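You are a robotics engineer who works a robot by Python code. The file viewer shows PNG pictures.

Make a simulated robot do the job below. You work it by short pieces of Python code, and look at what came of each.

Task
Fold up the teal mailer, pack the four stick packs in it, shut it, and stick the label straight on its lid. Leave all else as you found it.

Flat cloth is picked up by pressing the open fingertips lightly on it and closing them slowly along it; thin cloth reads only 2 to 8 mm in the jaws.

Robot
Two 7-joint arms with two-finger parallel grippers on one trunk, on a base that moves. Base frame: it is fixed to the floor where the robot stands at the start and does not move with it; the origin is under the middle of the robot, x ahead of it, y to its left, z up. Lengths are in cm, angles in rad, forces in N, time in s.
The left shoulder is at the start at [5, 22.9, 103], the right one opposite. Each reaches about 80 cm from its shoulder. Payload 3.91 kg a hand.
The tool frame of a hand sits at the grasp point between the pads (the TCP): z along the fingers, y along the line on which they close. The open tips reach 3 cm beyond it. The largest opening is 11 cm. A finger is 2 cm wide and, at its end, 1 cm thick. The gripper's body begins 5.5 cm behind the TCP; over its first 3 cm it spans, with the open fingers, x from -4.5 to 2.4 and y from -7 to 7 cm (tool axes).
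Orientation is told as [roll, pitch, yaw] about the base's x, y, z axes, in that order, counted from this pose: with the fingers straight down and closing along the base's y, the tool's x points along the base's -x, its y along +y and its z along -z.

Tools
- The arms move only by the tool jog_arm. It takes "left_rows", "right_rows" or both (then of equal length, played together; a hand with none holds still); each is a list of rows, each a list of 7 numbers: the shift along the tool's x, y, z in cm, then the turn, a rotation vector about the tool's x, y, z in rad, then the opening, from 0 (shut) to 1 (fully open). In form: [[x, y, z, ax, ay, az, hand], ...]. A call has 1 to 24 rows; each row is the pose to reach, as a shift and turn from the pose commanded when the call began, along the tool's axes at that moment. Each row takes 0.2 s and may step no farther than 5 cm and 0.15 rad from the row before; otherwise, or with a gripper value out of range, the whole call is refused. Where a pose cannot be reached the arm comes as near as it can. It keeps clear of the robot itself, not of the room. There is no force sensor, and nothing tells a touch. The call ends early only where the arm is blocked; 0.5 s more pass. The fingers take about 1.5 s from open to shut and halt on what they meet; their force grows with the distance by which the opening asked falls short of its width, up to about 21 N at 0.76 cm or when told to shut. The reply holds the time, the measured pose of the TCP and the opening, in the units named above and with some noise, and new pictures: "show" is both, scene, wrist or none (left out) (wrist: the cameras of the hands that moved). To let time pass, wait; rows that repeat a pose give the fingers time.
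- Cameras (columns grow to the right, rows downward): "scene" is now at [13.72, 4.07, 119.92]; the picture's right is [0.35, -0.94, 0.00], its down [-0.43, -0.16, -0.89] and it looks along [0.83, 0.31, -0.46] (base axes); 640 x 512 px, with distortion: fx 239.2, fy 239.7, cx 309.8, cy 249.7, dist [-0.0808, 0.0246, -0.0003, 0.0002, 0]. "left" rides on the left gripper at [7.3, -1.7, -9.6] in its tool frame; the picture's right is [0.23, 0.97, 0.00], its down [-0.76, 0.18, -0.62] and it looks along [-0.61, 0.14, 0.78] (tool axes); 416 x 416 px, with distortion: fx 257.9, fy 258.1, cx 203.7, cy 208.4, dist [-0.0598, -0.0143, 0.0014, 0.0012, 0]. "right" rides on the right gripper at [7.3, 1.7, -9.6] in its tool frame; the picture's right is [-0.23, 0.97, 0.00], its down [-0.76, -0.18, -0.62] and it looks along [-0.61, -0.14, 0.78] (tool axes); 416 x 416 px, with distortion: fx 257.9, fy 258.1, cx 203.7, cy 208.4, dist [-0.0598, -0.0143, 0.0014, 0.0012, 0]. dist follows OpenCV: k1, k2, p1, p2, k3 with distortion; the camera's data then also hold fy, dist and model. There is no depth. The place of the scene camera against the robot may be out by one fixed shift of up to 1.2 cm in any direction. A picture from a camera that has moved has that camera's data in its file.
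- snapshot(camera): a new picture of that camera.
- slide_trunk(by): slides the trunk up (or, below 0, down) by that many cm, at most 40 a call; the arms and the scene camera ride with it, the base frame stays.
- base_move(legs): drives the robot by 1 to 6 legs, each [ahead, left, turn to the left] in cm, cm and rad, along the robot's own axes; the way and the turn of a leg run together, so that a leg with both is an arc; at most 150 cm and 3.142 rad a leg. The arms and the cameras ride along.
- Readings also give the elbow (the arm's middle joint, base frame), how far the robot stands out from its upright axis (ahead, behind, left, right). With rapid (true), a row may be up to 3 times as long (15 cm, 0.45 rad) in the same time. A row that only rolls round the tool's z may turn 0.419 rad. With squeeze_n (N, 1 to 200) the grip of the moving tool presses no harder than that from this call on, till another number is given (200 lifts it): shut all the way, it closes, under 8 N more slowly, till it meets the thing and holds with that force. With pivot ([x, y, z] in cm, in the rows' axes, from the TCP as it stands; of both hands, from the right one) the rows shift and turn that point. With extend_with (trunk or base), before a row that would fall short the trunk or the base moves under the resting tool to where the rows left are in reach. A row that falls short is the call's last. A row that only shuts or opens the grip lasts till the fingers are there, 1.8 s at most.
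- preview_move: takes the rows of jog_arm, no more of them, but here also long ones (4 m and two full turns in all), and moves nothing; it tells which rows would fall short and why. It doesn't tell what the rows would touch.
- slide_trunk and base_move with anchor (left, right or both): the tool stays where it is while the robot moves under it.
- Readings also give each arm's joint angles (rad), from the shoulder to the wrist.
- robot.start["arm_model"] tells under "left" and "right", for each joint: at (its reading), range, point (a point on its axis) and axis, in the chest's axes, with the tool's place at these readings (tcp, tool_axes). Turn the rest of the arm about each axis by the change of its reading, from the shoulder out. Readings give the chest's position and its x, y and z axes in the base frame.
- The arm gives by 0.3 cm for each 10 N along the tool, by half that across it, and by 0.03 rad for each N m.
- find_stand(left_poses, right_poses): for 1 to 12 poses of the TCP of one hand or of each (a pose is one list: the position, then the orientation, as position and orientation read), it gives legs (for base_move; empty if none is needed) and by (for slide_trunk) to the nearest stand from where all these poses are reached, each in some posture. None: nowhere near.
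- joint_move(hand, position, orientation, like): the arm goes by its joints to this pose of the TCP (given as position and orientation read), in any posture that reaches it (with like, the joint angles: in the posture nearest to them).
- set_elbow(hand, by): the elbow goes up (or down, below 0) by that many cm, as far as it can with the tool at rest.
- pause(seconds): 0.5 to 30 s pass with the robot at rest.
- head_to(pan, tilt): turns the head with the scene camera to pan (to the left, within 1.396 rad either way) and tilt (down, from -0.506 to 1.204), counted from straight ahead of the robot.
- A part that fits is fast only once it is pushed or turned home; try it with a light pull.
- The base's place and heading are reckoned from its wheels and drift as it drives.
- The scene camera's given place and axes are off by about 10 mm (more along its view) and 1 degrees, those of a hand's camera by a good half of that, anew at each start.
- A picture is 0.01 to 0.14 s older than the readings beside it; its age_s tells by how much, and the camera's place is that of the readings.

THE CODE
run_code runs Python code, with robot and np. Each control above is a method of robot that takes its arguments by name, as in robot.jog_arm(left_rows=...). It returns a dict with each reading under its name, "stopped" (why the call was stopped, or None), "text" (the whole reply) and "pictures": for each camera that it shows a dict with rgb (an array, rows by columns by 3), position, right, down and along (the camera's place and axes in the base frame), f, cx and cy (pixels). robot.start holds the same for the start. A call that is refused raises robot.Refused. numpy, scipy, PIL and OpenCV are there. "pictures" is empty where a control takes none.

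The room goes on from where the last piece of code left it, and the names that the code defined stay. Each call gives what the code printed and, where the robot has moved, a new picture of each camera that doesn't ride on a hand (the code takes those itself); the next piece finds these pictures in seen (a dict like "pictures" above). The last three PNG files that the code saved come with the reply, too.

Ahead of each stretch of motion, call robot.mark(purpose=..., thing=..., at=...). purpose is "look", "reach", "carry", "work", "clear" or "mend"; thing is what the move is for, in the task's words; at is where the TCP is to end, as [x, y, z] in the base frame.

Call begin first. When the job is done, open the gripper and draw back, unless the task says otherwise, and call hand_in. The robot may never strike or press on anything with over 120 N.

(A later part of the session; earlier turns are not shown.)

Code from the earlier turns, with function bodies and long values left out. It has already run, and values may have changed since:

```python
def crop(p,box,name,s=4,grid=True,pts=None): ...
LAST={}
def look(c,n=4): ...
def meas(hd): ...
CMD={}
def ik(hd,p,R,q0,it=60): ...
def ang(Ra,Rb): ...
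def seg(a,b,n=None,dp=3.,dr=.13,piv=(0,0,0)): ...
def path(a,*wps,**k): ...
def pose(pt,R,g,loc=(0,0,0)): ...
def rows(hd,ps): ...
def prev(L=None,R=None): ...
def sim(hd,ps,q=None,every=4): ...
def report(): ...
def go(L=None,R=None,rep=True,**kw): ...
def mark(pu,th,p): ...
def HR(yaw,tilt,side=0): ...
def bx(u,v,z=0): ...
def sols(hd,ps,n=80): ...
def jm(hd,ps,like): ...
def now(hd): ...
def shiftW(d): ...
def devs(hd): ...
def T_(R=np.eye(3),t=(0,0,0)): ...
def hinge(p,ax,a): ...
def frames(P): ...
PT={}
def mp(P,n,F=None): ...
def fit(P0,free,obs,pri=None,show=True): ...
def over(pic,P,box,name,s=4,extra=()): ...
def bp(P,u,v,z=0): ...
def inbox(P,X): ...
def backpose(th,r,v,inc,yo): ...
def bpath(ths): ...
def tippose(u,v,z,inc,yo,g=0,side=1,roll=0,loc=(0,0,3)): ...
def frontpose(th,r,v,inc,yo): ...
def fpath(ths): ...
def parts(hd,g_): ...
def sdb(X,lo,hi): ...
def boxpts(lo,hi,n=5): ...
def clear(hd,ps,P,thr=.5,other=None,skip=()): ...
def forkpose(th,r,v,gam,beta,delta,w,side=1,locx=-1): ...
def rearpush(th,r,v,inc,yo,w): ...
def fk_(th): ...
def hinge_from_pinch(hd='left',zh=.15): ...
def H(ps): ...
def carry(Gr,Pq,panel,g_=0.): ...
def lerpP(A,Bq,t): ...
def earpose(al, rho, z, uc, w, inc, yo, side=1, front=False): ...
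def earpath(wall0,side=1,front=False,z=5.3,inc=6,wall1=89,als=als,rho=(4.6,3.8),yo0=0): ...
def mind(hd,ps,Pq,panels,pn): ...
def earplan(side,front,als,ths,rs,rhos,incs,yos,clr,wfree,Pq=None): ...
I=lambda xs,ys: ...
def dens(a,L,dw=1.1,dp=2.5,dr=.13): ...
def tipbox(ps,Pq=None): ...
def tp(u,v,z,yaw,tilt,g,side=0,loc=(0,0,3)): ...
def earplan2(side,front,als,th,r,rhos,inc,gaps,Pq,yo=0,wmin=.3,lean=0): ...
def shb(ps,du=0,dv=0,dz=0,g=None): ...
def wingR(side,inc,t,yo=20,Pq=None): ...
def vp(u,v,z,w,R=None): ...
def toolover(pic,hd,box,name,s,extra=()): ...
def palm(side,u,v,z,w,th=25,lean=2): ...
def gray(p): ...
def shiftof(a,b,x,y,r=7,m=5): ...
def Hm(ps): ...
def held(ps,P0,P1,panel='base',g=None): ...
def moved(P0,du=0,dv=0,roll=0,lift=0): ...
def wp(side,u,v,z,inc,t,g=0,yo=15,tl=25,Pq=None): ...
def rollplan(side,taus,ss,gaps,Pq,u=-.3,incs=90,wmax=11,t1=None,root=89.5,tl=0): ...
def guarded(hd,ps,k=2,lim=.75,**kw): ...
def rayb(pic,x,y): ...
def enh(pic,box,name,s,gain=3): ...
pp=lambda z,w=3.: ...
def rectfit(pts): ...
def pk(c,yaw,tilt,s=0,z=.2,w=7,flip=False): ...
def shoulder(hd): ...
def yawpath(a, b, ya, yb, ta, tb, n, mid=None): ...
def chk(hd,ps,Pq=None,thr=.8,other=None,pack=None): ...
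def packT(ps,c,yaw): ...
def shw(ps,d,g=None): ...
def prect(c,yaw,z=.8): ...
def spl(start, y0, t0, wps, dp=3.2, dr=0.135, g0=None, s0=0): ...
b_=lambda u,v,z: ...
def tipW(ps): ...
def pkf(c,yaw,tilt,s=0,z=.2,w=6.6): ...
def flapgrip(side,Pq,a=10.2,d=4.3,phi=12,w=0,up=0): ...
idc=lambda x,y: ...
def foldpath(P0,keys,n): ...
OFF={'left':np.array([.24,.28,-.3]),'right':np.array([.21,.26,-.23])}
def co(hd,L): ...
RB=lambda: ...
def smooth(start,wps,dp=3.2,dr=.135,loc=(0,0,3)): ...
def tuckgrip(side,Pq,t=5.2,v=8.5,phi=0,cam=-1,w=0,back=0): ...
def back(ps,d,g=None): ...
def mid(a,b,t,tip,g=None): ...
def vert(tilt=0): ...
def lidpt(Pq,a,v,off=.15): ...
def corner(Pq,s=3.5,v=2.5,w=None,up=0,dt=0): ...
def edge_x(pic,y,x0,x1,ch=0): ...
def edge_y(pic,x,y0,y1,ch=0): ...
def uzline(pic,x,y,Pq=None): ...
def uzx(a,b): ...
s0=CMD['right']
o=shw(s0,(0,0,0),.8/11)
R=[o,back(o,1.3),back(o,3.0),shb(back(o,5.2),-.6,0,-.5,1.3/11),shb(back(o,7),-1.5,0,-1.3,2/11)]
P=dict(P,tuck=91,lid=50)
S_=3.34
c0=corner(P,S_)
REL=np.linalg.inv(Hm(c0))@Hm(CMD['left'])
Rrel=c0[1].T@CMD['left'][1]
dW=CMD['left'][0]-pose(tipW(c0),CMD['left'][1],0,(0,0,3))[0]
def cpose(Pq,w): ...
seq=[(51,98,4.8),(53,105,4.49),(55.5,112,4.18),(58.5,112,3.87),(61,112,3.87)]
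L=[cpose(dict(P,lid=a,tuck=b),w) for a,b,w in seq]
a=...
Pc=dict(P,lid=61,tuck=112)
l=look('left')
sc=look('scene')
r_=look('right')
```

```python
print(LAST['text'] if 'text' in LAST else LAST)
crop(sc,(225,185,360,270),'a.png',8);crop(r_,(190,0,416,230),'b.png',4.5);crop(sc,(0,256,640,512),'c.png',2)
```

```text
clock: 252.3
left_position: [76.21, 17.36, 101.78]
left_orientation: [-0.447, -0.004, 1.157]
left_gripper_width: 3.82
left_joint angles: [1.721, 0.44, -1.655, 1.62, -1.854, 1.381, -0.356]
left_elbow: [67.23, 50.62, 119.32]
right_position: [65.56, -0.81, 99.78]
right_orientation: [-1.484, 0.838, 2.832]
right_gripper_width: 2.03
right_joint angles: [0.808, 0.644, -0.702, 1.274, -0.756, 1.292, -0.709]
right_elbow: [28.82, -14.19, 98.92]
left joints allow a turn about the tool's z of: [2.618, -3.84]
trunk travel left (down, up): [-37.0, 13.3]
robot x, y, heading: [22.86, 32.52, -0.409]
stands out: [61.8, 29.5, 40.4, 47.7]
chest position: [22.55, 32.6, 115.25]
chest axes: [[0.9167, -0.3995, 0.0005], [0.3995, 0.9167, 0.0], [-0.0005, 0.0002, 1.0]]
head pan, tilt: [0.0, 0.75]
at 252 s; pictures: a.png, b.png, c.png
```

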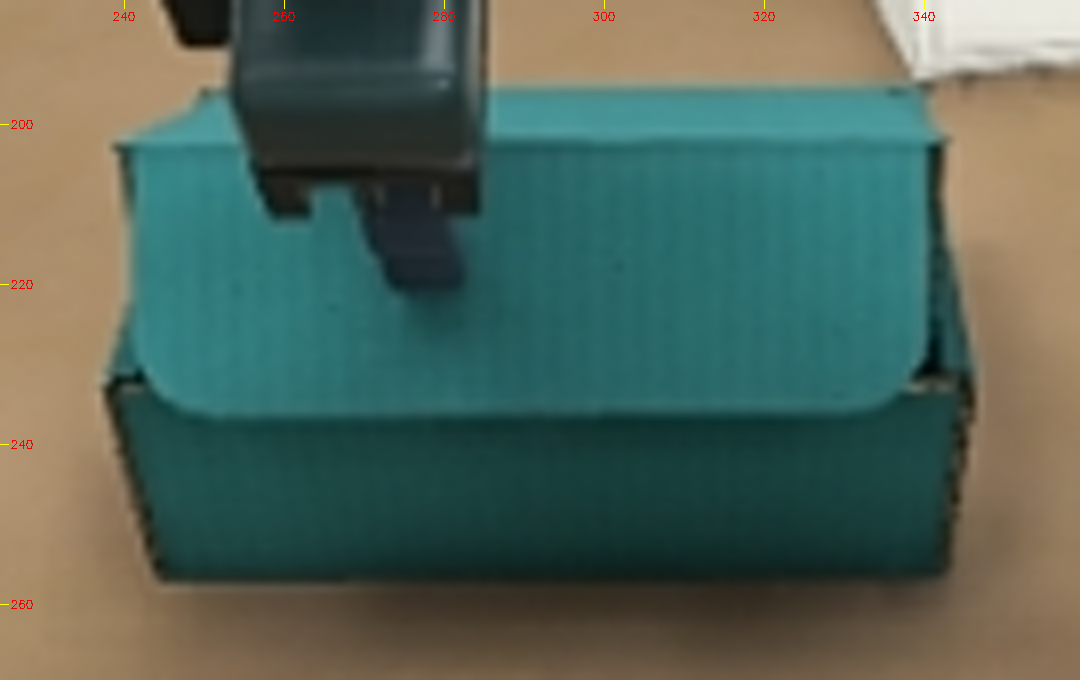

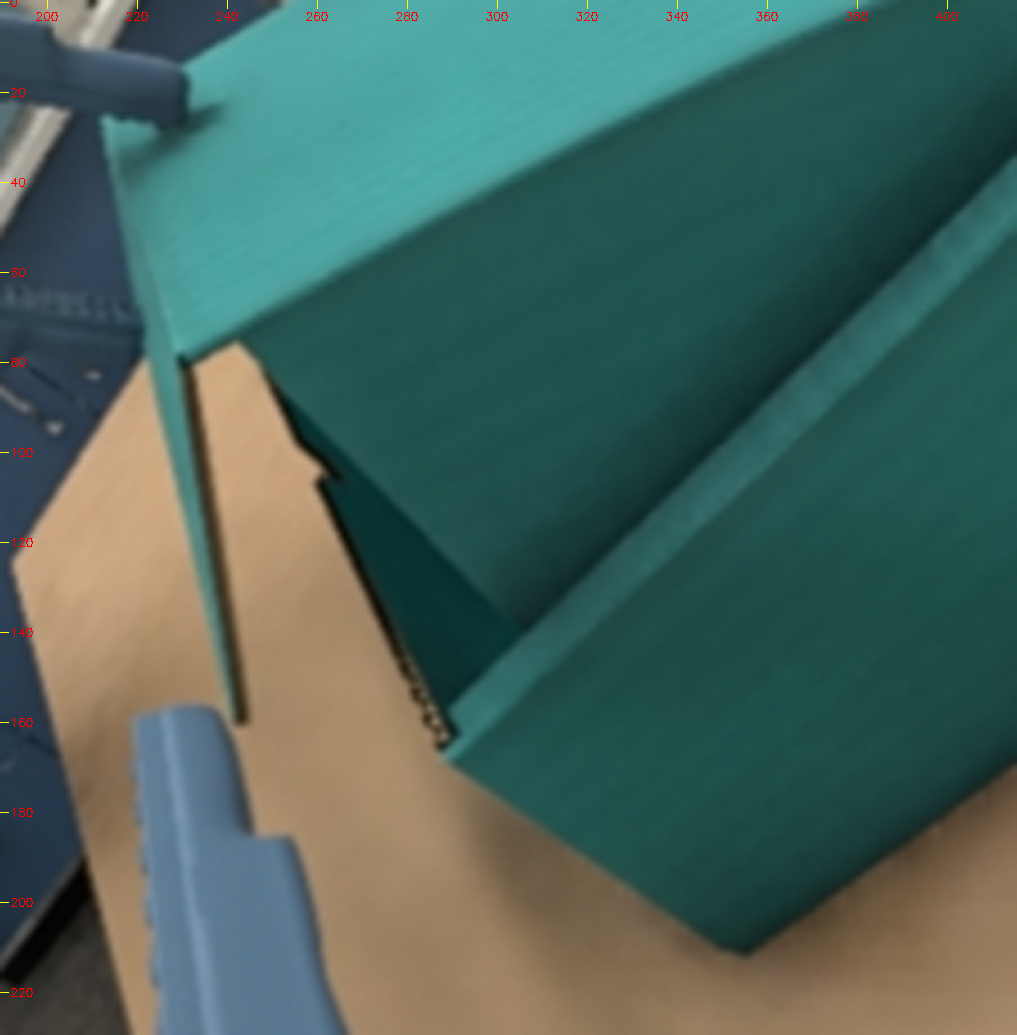

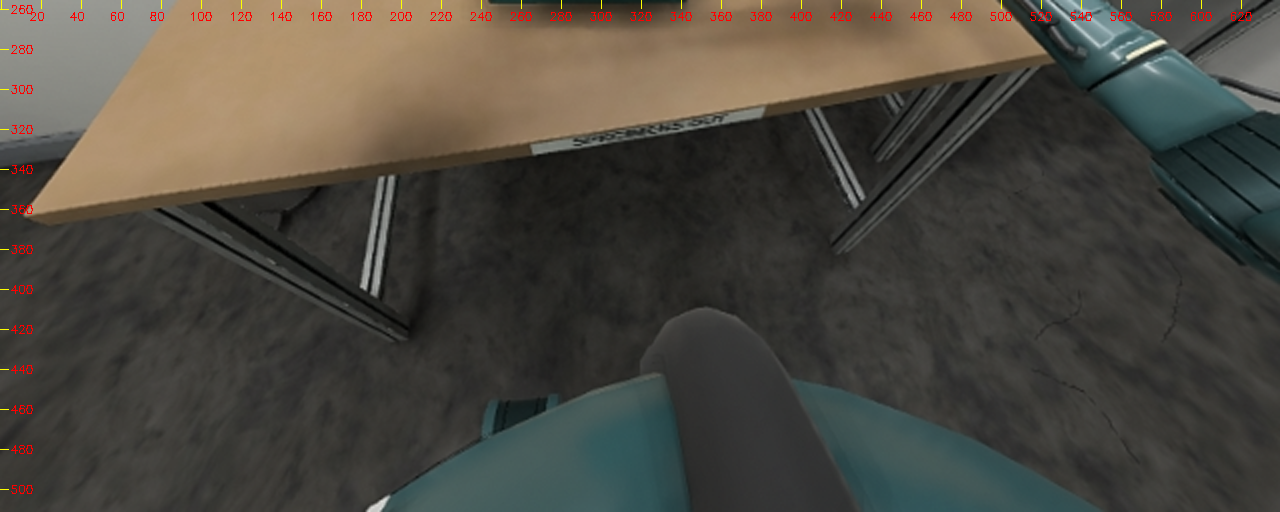

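```python
PT['tkE']=('tuck',37.05,-9.3)
P4=fit(dict(P,lid=64,tuck=72,x=P['x']+2.3),['x','y','yaw','lid','tuck'],[(sc,idc,{'lcL':(239,202.7),'lcR':(342.6,202),'fwL':(239,232.5),'fwR':(345,232.5),'cfL':(244.5,256.7),'cfR':(343,256.5),'tkM':(290.5,236.3),'bwL':(249.5,196),'bwR':(339.8,195.7)}),(r_,idc,{'lcR':(230,79),'lcL':(212.5,26.5),'fwR':(288.5,165),'cfR':(355,211),'tkE':(243,160)}),(l,idc,{'bwL':(93,175)})],pri={'x':2,'y':2,'yaw':4,'lid':8,'tuck':15})
print(inbox(P4,mp(P4,'tkM')),inbox(P4,lidpt(P4,14.75,0,0)),inbox(P4,tipW(meas('left')+(0,))))
over(r_,P4,(100,0,416,300),'b.png',3);over(sc,P4,(210,150,380,280),'c.png',6);over(l,P4,(0,0,416,416),'a.png',2)
```

```text
{'x': '24.68±0.11', 'y': '-5.22±0.09', 'yaw': '-9.30±0.45', 'lid': '66.53±0.52', 'tuck': '69.90±1.90'}
res [-0.6  1.2  0.7  0.4 -0.2  1.8  0.2  0.3  0.3  1.  -0.4 -0.1  0.7 -1.2  1.  -0.2 -2.1 -1.1  2.7 -1.   0.5 -1.1 -1.4  1.  -1.3 -0.   0.1  0.4 -1.5
  0.3]
[-10.19   0.     9.07] [-5.37  0.   13.87] [-5.89  2.68 12.77]
at 252 s; pictures: b.png, c.png, a.png
```

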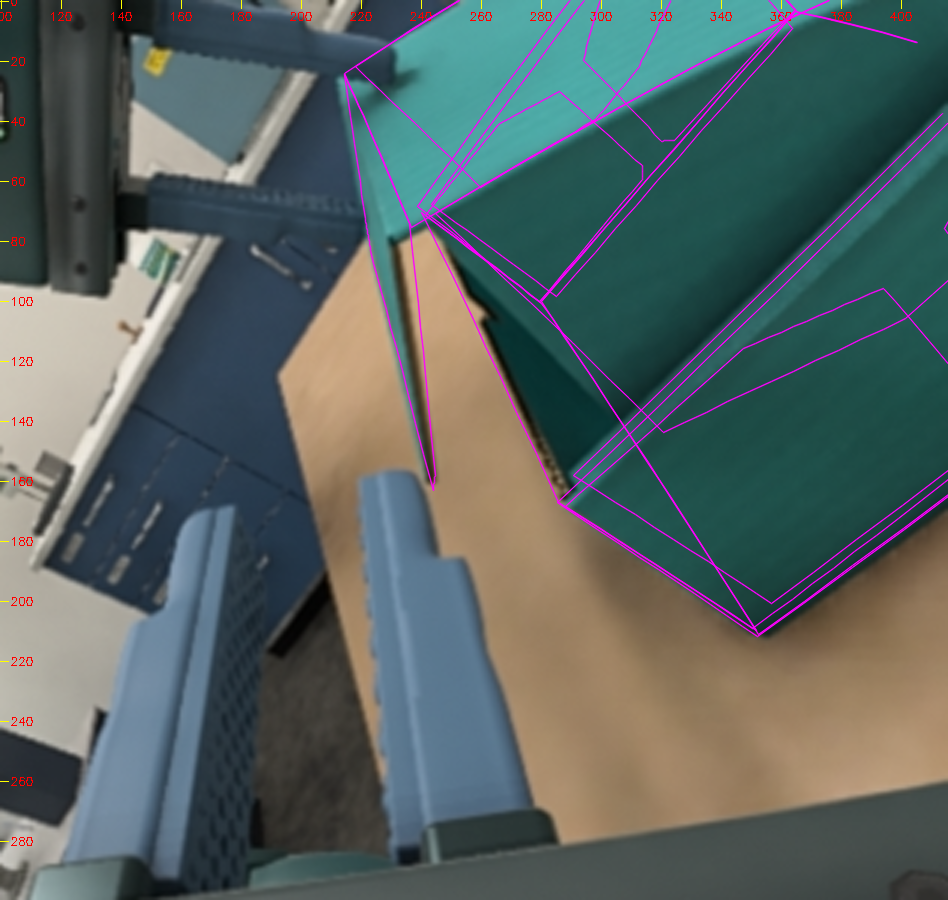

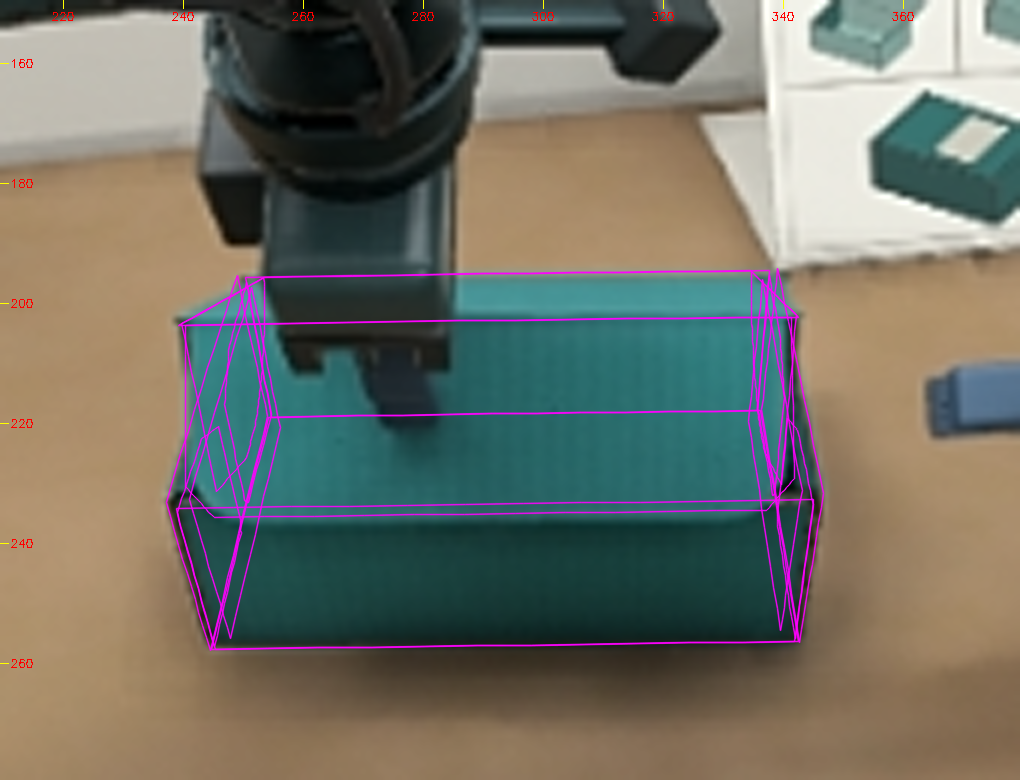

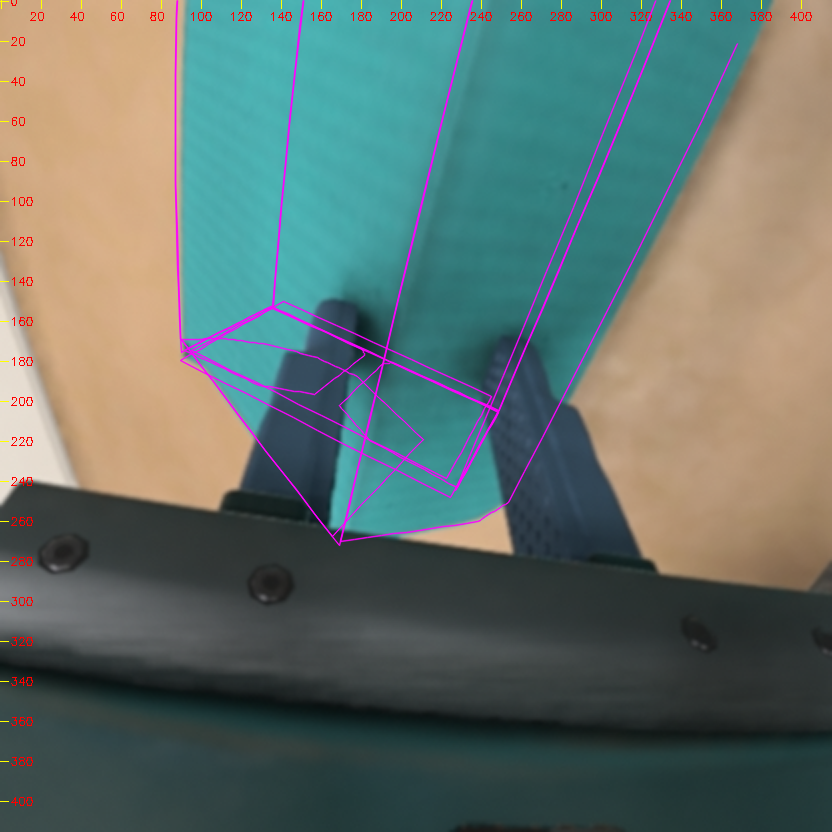

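```python
P=dict(P4);PF=dict(P)
OFF['right']=np.array([.1,.1,-.2]);OFF['left']=np.array([.21,.3,-.25])
TK=dict(cam=-1,phi=8,t=4.4,v=8.75)
nT=-frames(P)['tuck'][:3,2]
gT=shw(tuckgrip(-1,P,w=1.8,**TK),nT*.15);pre=back(gT,4.2)
s0=shw(CMD['right'],-OFF['right'])
A=smooth(s0,[back(gT,5.0),back(gT,2.6),gT],dp=2.0)
print(len(A));chk('right',A,P,.7,other=[CMD['left']])
Pn=dict(moved(P,du=-10,dv=4),lid=53.5,tuck=89)
def lerp(a,b,t): return {k:a[k]+(b[k]-a[k])*t for k in a}
PS=[lerp(P,Pn,s) for s in (.08,.25,.47,.7,.9,1)]
for p,s in zip(PS,(.15,.4,.65,.85,.97,1)): p['lid']=P['lid']+(Pn['lid']-P['lid'])*s
FR=[tuckgrip(-1,p,**TK) for p in PS]
S_=3.5
FL=[corner(p,S_,v=2.7+(-5-2.7)*s,w=w,up=u_) for p,s,w,u_ in zip(PS,(.05,.25,.47,.7,.9,1),(6.2,6.6,6.6,6.5,6.3,6.2),(1.6,1.5,1.2,.8,.3,0))]
for a,b,p in zip(FL,FR,PS):
    print('L',clear('left',a,p,.6,other=b),'| R',clear('right',shw(b,(0,0,0),.3/11),p,.6,skip=('tuck',)))
sim('left',FL);sim('right',FR);
```

```text
5
right 4 fing+/dustR 0.7
L  | R 
L  | R 
L  | R fing+/dustR 0.6
L  | R fing+/dustR 0.4
L tip-/lid 0.5, tip+/tuck 0.5 | R tip+/dustR 0.5, fing+/dustR 0.3
L tip-/lid 0.3, tip+/tuck 0.3 | R tip+/dustR 0.4, fing+/dustR 0.2
0 err 0.000 [ 1.73  0.33 -1.6   1.29 -1.56  1.54 -0.61] elb [ 1. 25. 34.] wr [16. -1. 36.]
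4 err 0.000 [ 1.75  0.33 -1.58  1.51 -1.5   1.59 -0.4 ] elb [ 1. 25. 35.] wr [10. -3. 37.]
5 err 0.000 [ 1.75  0.34 -1.58  1.55 -1.51  1.58 -0.36] elb [ 1. 25. 35.] wr [ 9. -4. 36.]
0 err 0.000 [ 0.88  0.49 -0.8   1.18 -0.83  1.26 -0.65] elb [-16. -40.  12.] wr [ 13. -34.  14.]
4 err 0.000 [ 0.77  0.6  -0.81  1.58 -0.89  1.04 -0.56] elb [-20. -42.  11.] wr [  7. -30.  16.]
5 err 0.000 [ 0.76  0.61 -0.81  1.62 -0.91  1.01 -0.57] elb [-20. -43.  11.] wr [  6. -29.  16.]
at 252 s; pictures: none, as the robot has not moved
```

```python
mark('mend','tuck flap of the mailer',gT[0]);go(R=co('right',A))
r_=look('right');over(r_,P,(100,0,416,300),'b.png',3)
```

```text
left tcp [18.03 -1.4  15.65] dev [-0.19 -0.31  0.21] rot [ 0.32  0.2  -0.39] w 3.84 q [1.719, 0.438, -1.655, 1.616, -1.852, 1.382, -0.358] elb [ 1. 28. 33.]
right tcp [ 14.57 -15.34  11.38] dev [-0.12  0.01  0.21] rot [-0.37  0.19 -0.02] w 1.87 q [0.887, 0.483, -0.801, 1.15, -0.836, 1.274, -0.668] elb [-16. -40.  12.]
clock 253.7 chest [-37.74  -0.    29.12]
at 254 s; pictures: scene, b.png
```

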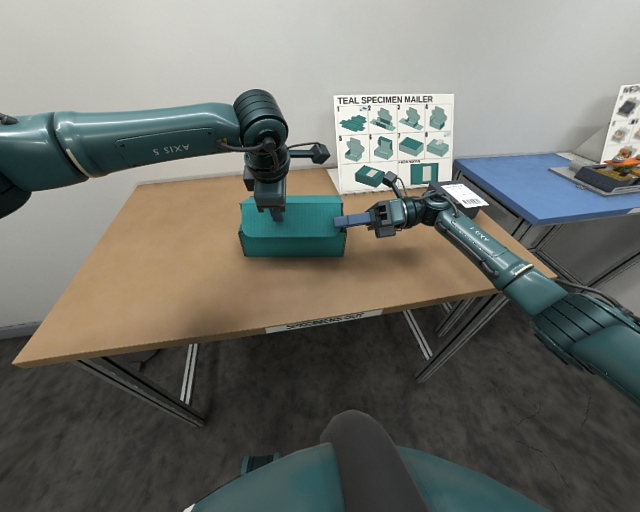

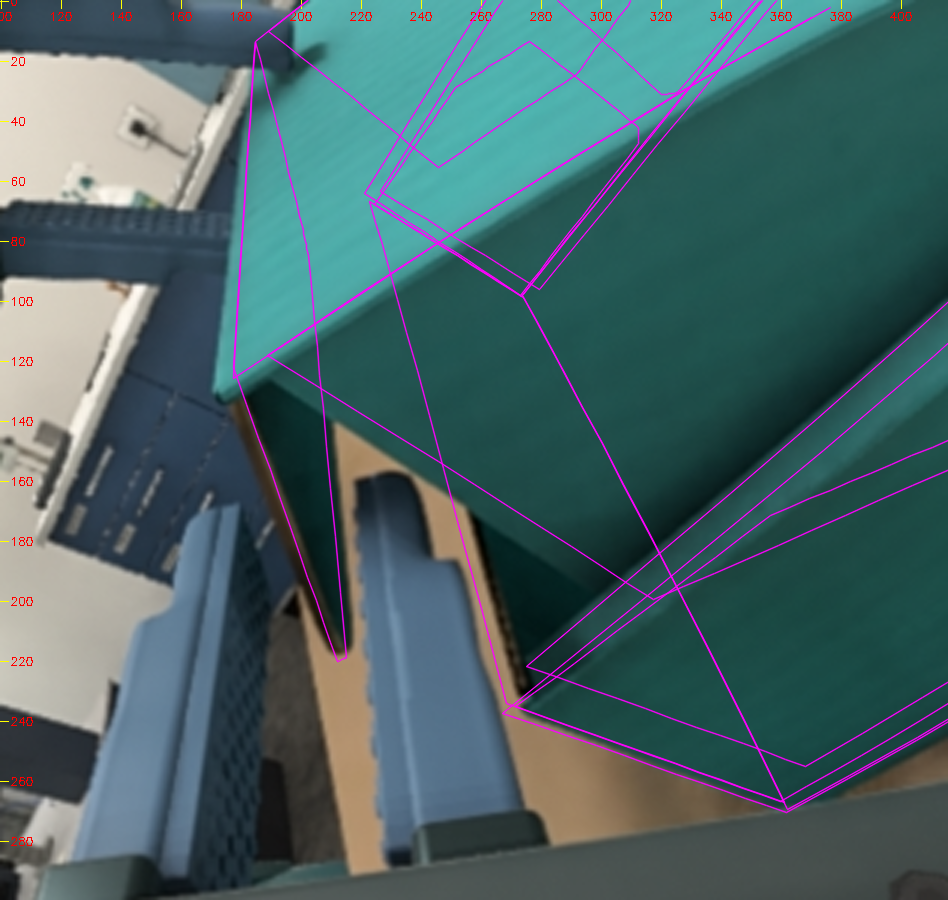

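```python
g1=shw(tuckgrip(-1,P,w=.9,**dict(TK,t=4.95)),OFF['right']);g2=shw(g1,(0,0,0),0)
FR=[held(g2,P,p,'tuck') for p in PS]
sL=CMD['left']
FLc=co('left',FL)
Lo=[shw(sL,(0,0,.3),5.2/11),mid(sL,FLc[0],.45,tipW(sL)+[0,0,1.2],6.2/11)]
LL=Lo+FLc;RR=[g2,g2]+FR
print([round(ang(a[1],b[1]),2) for a,b in zip([sL]+LL,LL)],[round(np.linalg.norm(a[0]-b[0]),1) for a,b in zip([sL]+LL,LL)])
LL=Lo+[mid(Lo[1],FLc[0],.6,(tipW(Lo[1])+tipW(FLc[0]))/2)]+FLc;RR=[g2,g2,seg(g2,FR[0],3)[0]]+FR
print([round(ang(a[1],b[1]),2) for a,b in zip([sL]+LL,LL)],[round(np.linalg.norm(a[0]-b[0]),1) for a,b in zip([sL]+LL,LL)])
go(R=[g1,g2],squeeze_n=200)
if .15<LAST['right_gripper_width']<.5:
    mark('mend','lid and tuck flap of the mailer',RR[-1][0]);go(L=LL,R=RR)
l=look('left');sc=look('scene');r_=look('right')
over(l,Pn,(0,0,416,416),'a.png',2);over(r_,Pn,(100,0,416,300),'b.png',3);over(sc,Pn,(170,160,400,320),'c.png',4.5)
```

```text
[np.float64(0.0), np.float64(0.13), np.float64(0.16), np.float64(0.03), np.float64(0.02), np.float64(0.01), np.float64(0.01), np.float64(0.01)] [np.float64(0.3), np.float64(1.1), np.float64(0.5), np.float64(1.6), np.float64(1.9), np.float64(2.0), np.float64(1.9), np.float64(1.0)]
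[np.float64(0.0), np.float64(0.13), np.float64(0.1), np.float64(0.06), np.float64(0.03), np.float64(0.02), np.float64(0.01), np.float64(0.01), np.float64(0.01)] [np.float64(0.3), np.float64(1.1), np.float64(0.3), np.float64(0.2), np.float64(1.6), np.float64(1.9), np.float64(2.0), np.float64(1.9), np.float64(1.0)]
left tcp [18.05 -1.2  15.58] dev [-0.17 -0.11  0.14] rot [ 0.27  0.21 -0.39] w 3.82 q [1.719, 0.438, -1.656, 1.616, -1.854, 1.381, -0.358] elb [ 1. 28. 33.]
right tcp [ 14.33 -15.28  10.91] dev [-0.09  0.02  0.24] rot [-0.28  0.02 -0.06] w 0.23 q [0.874, 0.487, -0.799, 1.159, -0.836, 1.271, -0.677] elb [-16. -40.  12.]
clock 254.4 chest [-37.73   0.01  29.12]
left tcp [11.03 -3.79 17.37] dev [-0.18 -0.09  0.04] rot [ 0.36 -0.27 -0.37] w 6.27 q [1.737, 0.339, -1.569, 1.559, -1.527, 1.595, -0.36] elb [ 2. 26. 34.]
right tcp [  7.16 -10.2   13.37] dev [-0.13 -0.12  0.15] rot [-0.3   0.39  0.13] w 0.21 q [0.744, 0.611, -0.808, 1.63, -0.915, 1.014, -0.569] elb [-21. -43.  11.]
clock 256.9 chest [-37.7   -0.01  29.12]
at 257 s; pictures: scene, a.png, b.png, c.png
```

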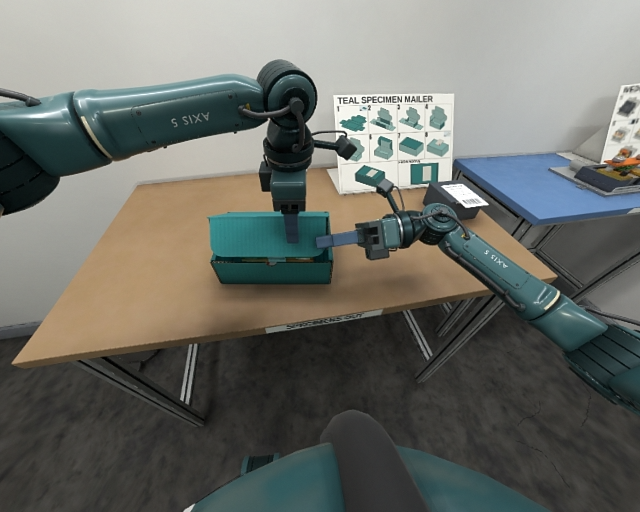

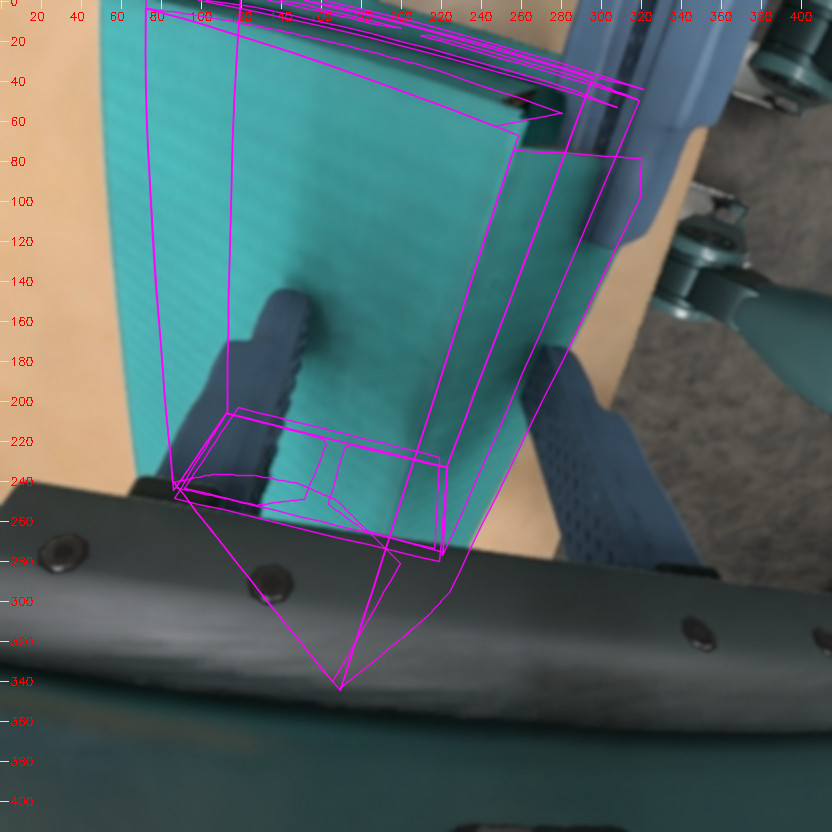

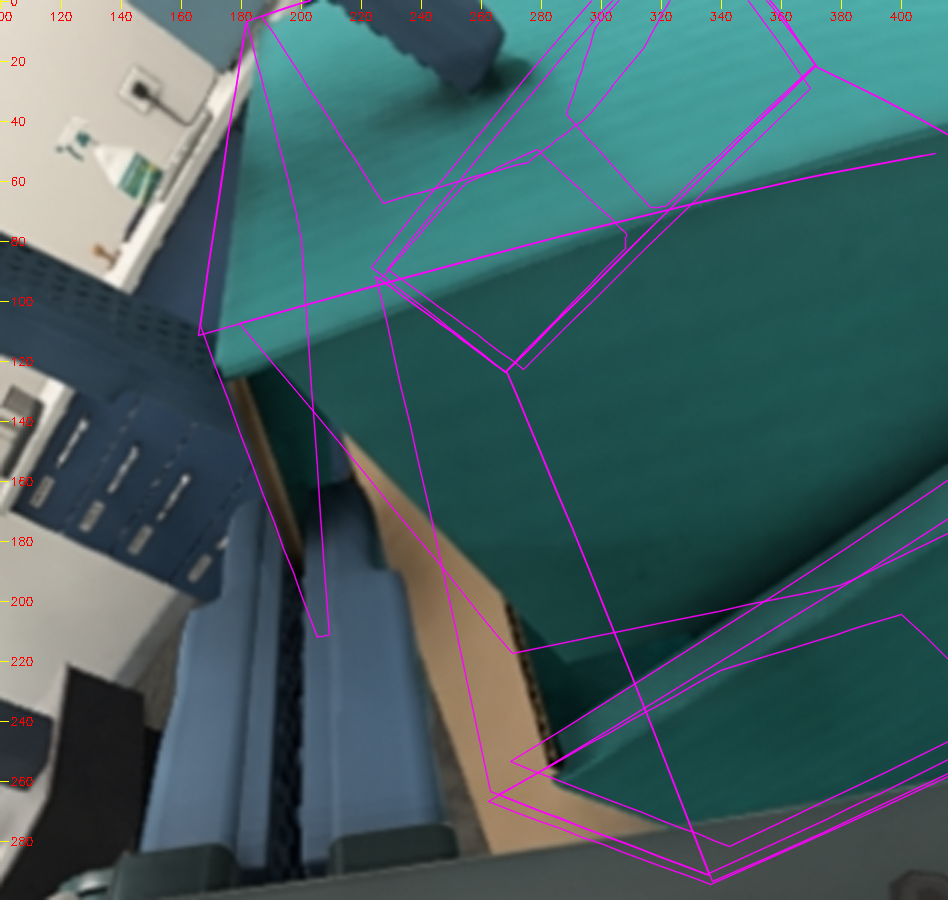

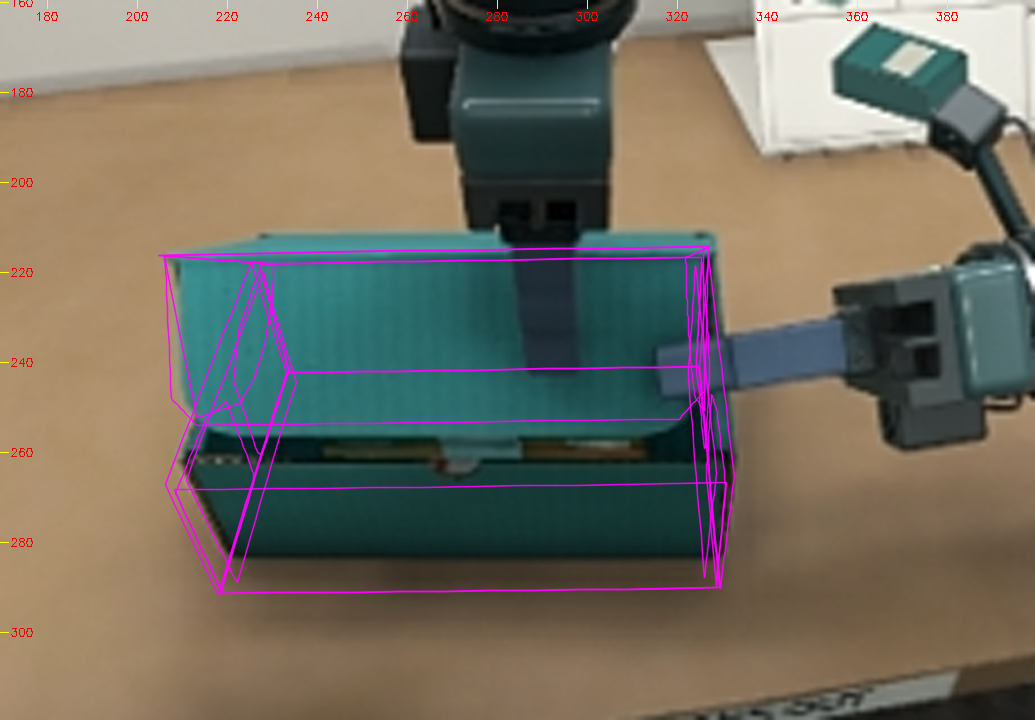

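```python
crop(sc,(200,200,345,300),'a.png',7.5);crop(l,(30,0,330,150),'b.png',3.5)
```

```text
at 257 s; pictures: a.png, b.png
```

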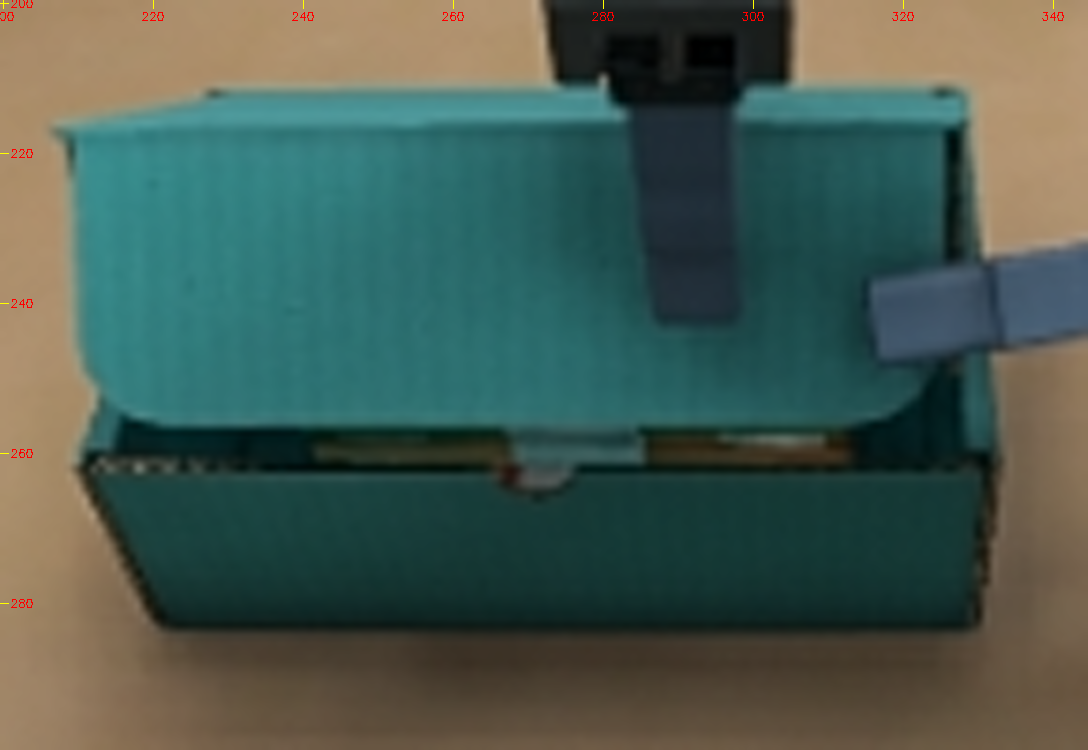

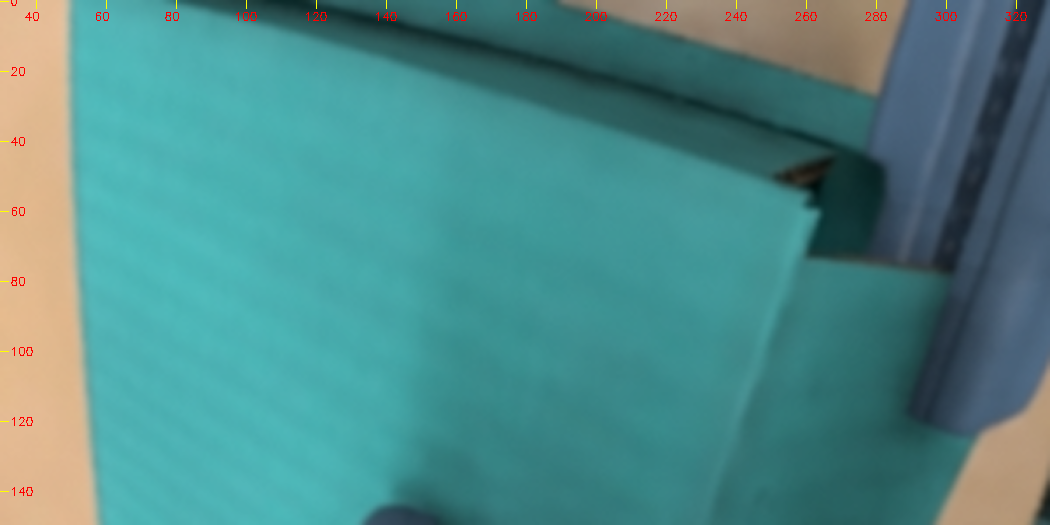

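```python
obs=[(sc,idc,{'lcL':(206.8,217),'lcR':(328.5,216.3),'fwL':(211.5,261.7),'fwR':(331,262),'cfL':(221,283),'cfR':(330,283),'tkM':(267.5,256.7),'bwL':(227.5,212),'bwR':(327.5,211.8)}),(r_,idc,{'lcR':(173,124),'lcL':(185,12),'fwR':(284,259),'dfR':(288,220)}),(l,idc,{'lcR':(263,60),'trR':(260,73)})]
P5=fit(Pn,['x','y','z','pitch','yaw','lid','tuck'],obs,pri={'x':3,'y':3,'z':2,'pitch':10,'yaw':4,'lid':10,'tuck':15})
for n in('cfL','cfR','cbL','cbR','lcR','tkM','bwR'): print(n,inbox(dict(P5,z=.2,pitch=0),mp(P5,n)).round(2))
over(l,P5,(0,0,416,416),'a.png',2);over(r_,P5,(100,0,416,300),'b.png',3);over(sc,P5,(170,160,400,320),'c.png',4.5)
```

```text
{'x': '17.23±0.22', 'y': '-0.12±0.08', 'z': '0.65±0.16', 'pitch': '5.17±1.12', 'yaw': '-9.92±0.48', 'lid': '55.73±1.00', 'tuck': '81.40±8.52'}
res [-1.5  0.8  0.1  0.4 -0.6  2.7 -0.3  1.8  0.2  1.7 -0.9  1.3 -0.3 -1.8  0.7 -0.7 -1.1 -1.4 -0.4  0.3  0.2 -1.8 -1.6 -0.6  1.9 -3.   1.  -0.6 -0.7
 -1.6]
cfL [-7.77 11.95 -0.26]
cfR [ -7.77 -11.95  -0.26]
cbL [ 7.77 11.95  1.15]
cbR [  7.77 -11.95   1.15]
lcR [ -5.5  -11.1   16.34]
tkM [-9.71 -0.   11.02]
bwR [  7.28 -11.8    8.78]
at 257 s; pictures: a.png, b.png, c.png
```

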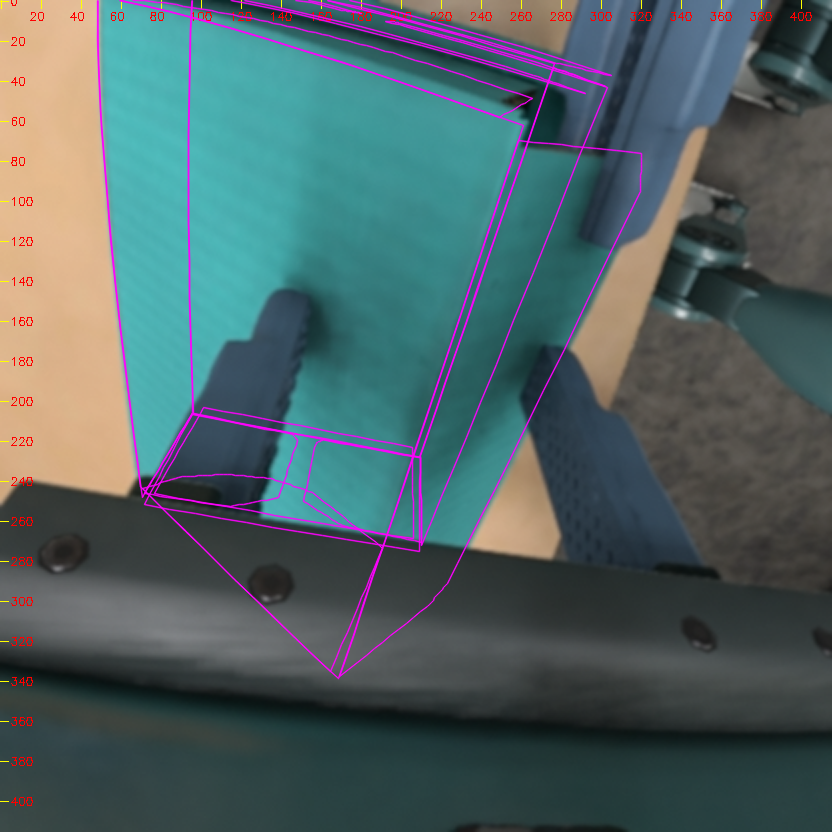

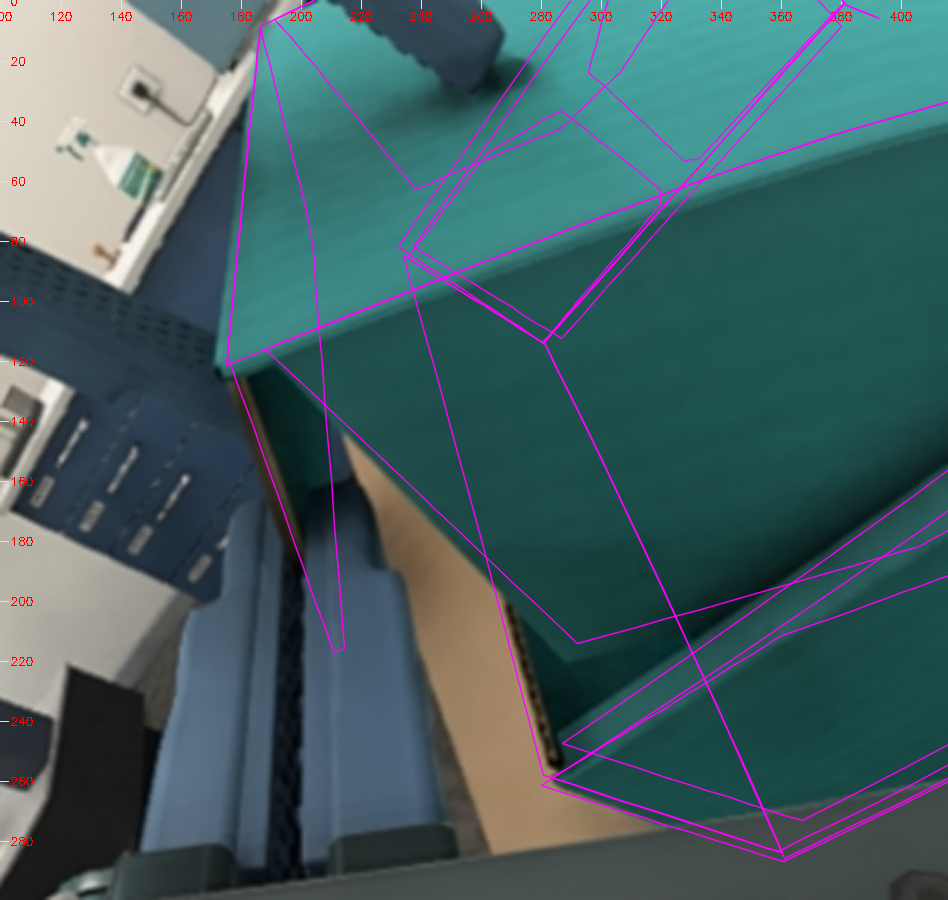

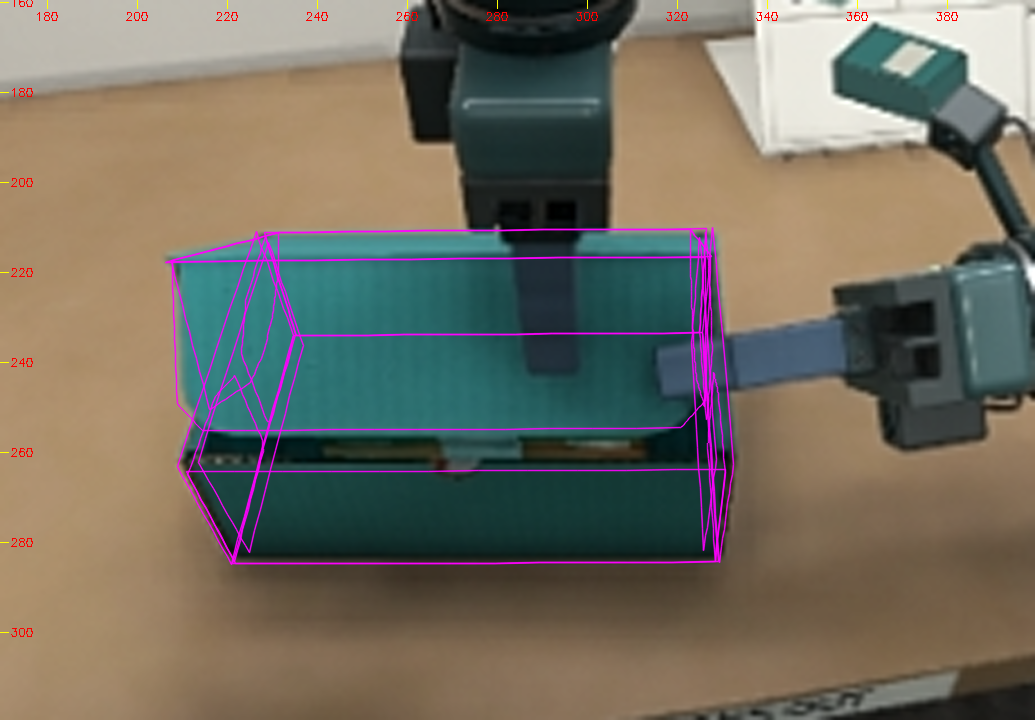

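```python
Pl=dict(P5,z=.2,pitch=0);P=dict(moved(Pl,du=-1.5),lid=55.4,tuck=87);PF=dict(P)
print(inbox(P,lidpt(P,14.75,-5,0)),inbox(P,lidpt(P5,14.75,-5,0)),tipbox(meas('left')+(0,)))
def stopR(gap,v=-5.2,z=4.8,pitch=18):
    t=np.radians(pitch);zz=RB()@[0,np.cos(t),-np.sin(t)];x=RB()@[0,np.sin(t),np.cos(t)]
    return pose(b_(7.95+1.55+gap,v,z),np.c_[x,np.cross(zz,x),zz],0,(0,0,3))
s0=CMD['right'];o=shw(s0,(0,0,0),.8/11);sp=stopR(1.3)
A=[o,back(o,1.3),back(o,3.0)];b0=shw(A[-1],-OFF['right'])
A2=smooth(b0,[back(b0,2.8),mid(b0,sp,.45,b_(2,-15.8,10),.3/11),mid(b0,sp,.95,b_(10.2,-13.2,7.4),0),sp])
print(len(A2));n=chk('right',A2,P,.9,other=[CMD['left']]);sim('right',A2)
a=shw(CMD['left'],(0,0,0),4.95/11)
mark('mend','lid and tuck flap of the mailer',a[0]);go(L=[a])
sc=look('scene');r_=look('right');over(r_,P,(100,0,416,300),'b.png',3);over(sc,P,(170,160,400,320),'c.png',4.5)
```

```text
[-3.92 -5.   16.34] [-3.92 -5.   16.29] [-3.63 -4.66 14.19]
10
right 9 body/rootR 0.7
0 err 0.000 [ 0.72  0.71 -0.73  1.61 -0.82  1.13 -0.63] elb [-23. -45.  12.] wr [  5. -35.  16.]
4 err 0.000 [ 0.94  0.46 -0.76  1.02 -0.99  1.34 -1.16] elb [-15. -40.  14.] wr [ 15. -37.  14.]
8 err 0.000 [ 1.19  0.07 -0.79  0.3  -1.1   1.36 -1.68] elb [ -8. -29.  19.] wr [ 22. -30.  12.]
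9 err 0.000 [ 1.19  0.   -0.8   0.26 -1.11  1.33 -1.7 ] elb [ -7. -27.  19.] wr [ 22. -27.  12.]
left tcp [10.98 -3.79 17.49] dev [-0.23 -0.1   0.16] rot [ 0.34 -0.38 -0.48] w 5.12 q [1.737, 0.34, -1.567, 1.562, -1.527, 1.595, -0.358] elb [ 1. 26. 34.]
right tcp [  7.17 -10.21  13.36] dev [-0.12 -0.12  0.14] rot [-0.36  0.16  0.04] w 0.21 q [0.742, 0.611, -0.806, 1.628, -0.916, 1.014, -0.571] elb [-21. -43.  11.]
clock 257.5 chest [-37.7   -0.01  29.12]
at 258 s; pictures: scene, b.png, c.png
```

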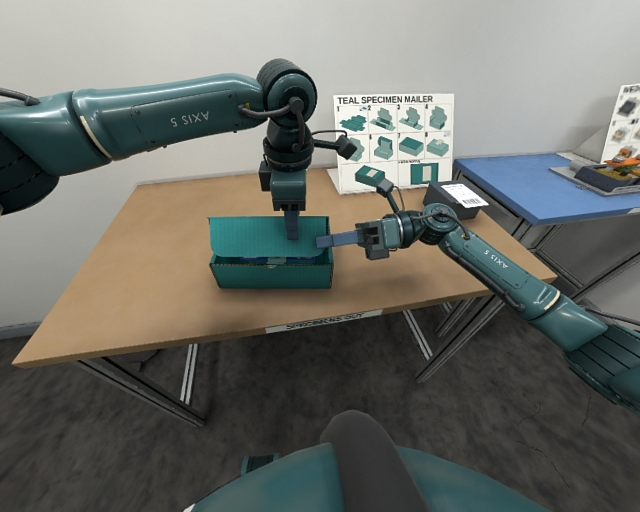

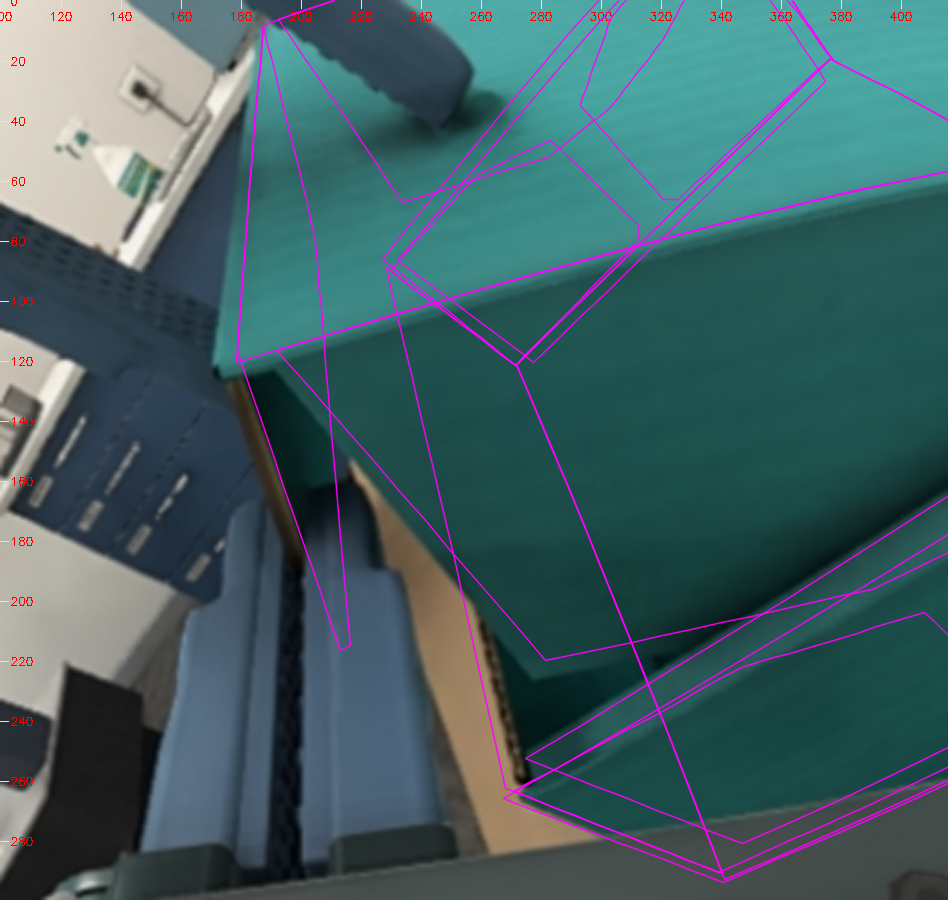

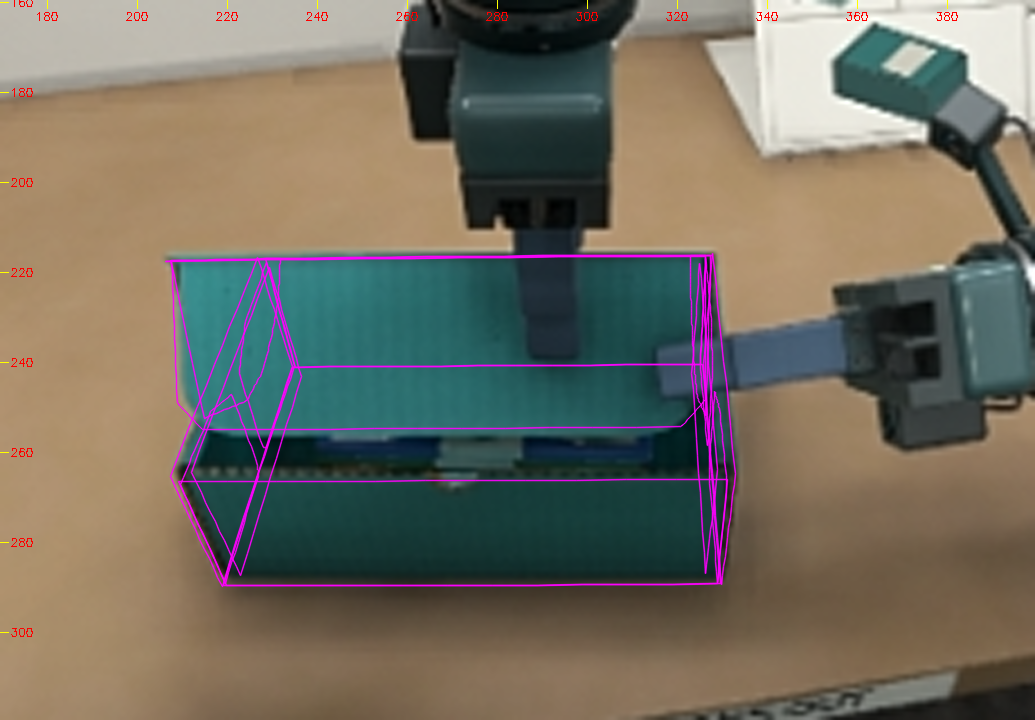

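```python
sp=stopR(.9,v=-5.6,z=4.6,pitch=20)
A2=smooth(b0,[back(b0,2.8),mid(b0,sp,.45,b_(2,-15.8,10),.3/11),mid(b0,sp,.95,b_(10.0,-13.4,7.4),0),sp])
n=chk('right',A2,P,.7,other=[CMD['left']]);R=A+co('right',A2);prev(R=R)
mark('mend','back wall of the mailer',sp[0]);go(R=R)
l=look('left');sc=look('scene');r_=look('right')
over(l,P,(0,0,416,416),'a.png',2);over(r_,P,(0,0,416,416),'b.png',2.4);over(sc,P,(170,160,400,320),'c.png',4.5)
```

```text
right 9 fing-/back 0.6
every row is in reach
left tcp [10.9  -3.73 17.46] dev [-0.31 -0.03  0.13] rot [ 0.3   0.03 -0.31] w 4.97 q [1.737, 0.337, -1.566, 1.553, -1.522, 1.599, -0.361] elb [ 2. 25. 34.]
right tcp [24.47 -9.94  5.51] dev [-0.18 -0.09  0.08] rot [-0.01  0.2  -0.03] w 0.0 q [1.143, 0.066, -0.826, 0.417, -1.131, 1.286, -1.611] elb [ -8. -28.  18.]
clock 260.8 chest [-37.73  -0.01  29.12]
at 261 s; pictures: scene, a.png, b.png, c.png
```

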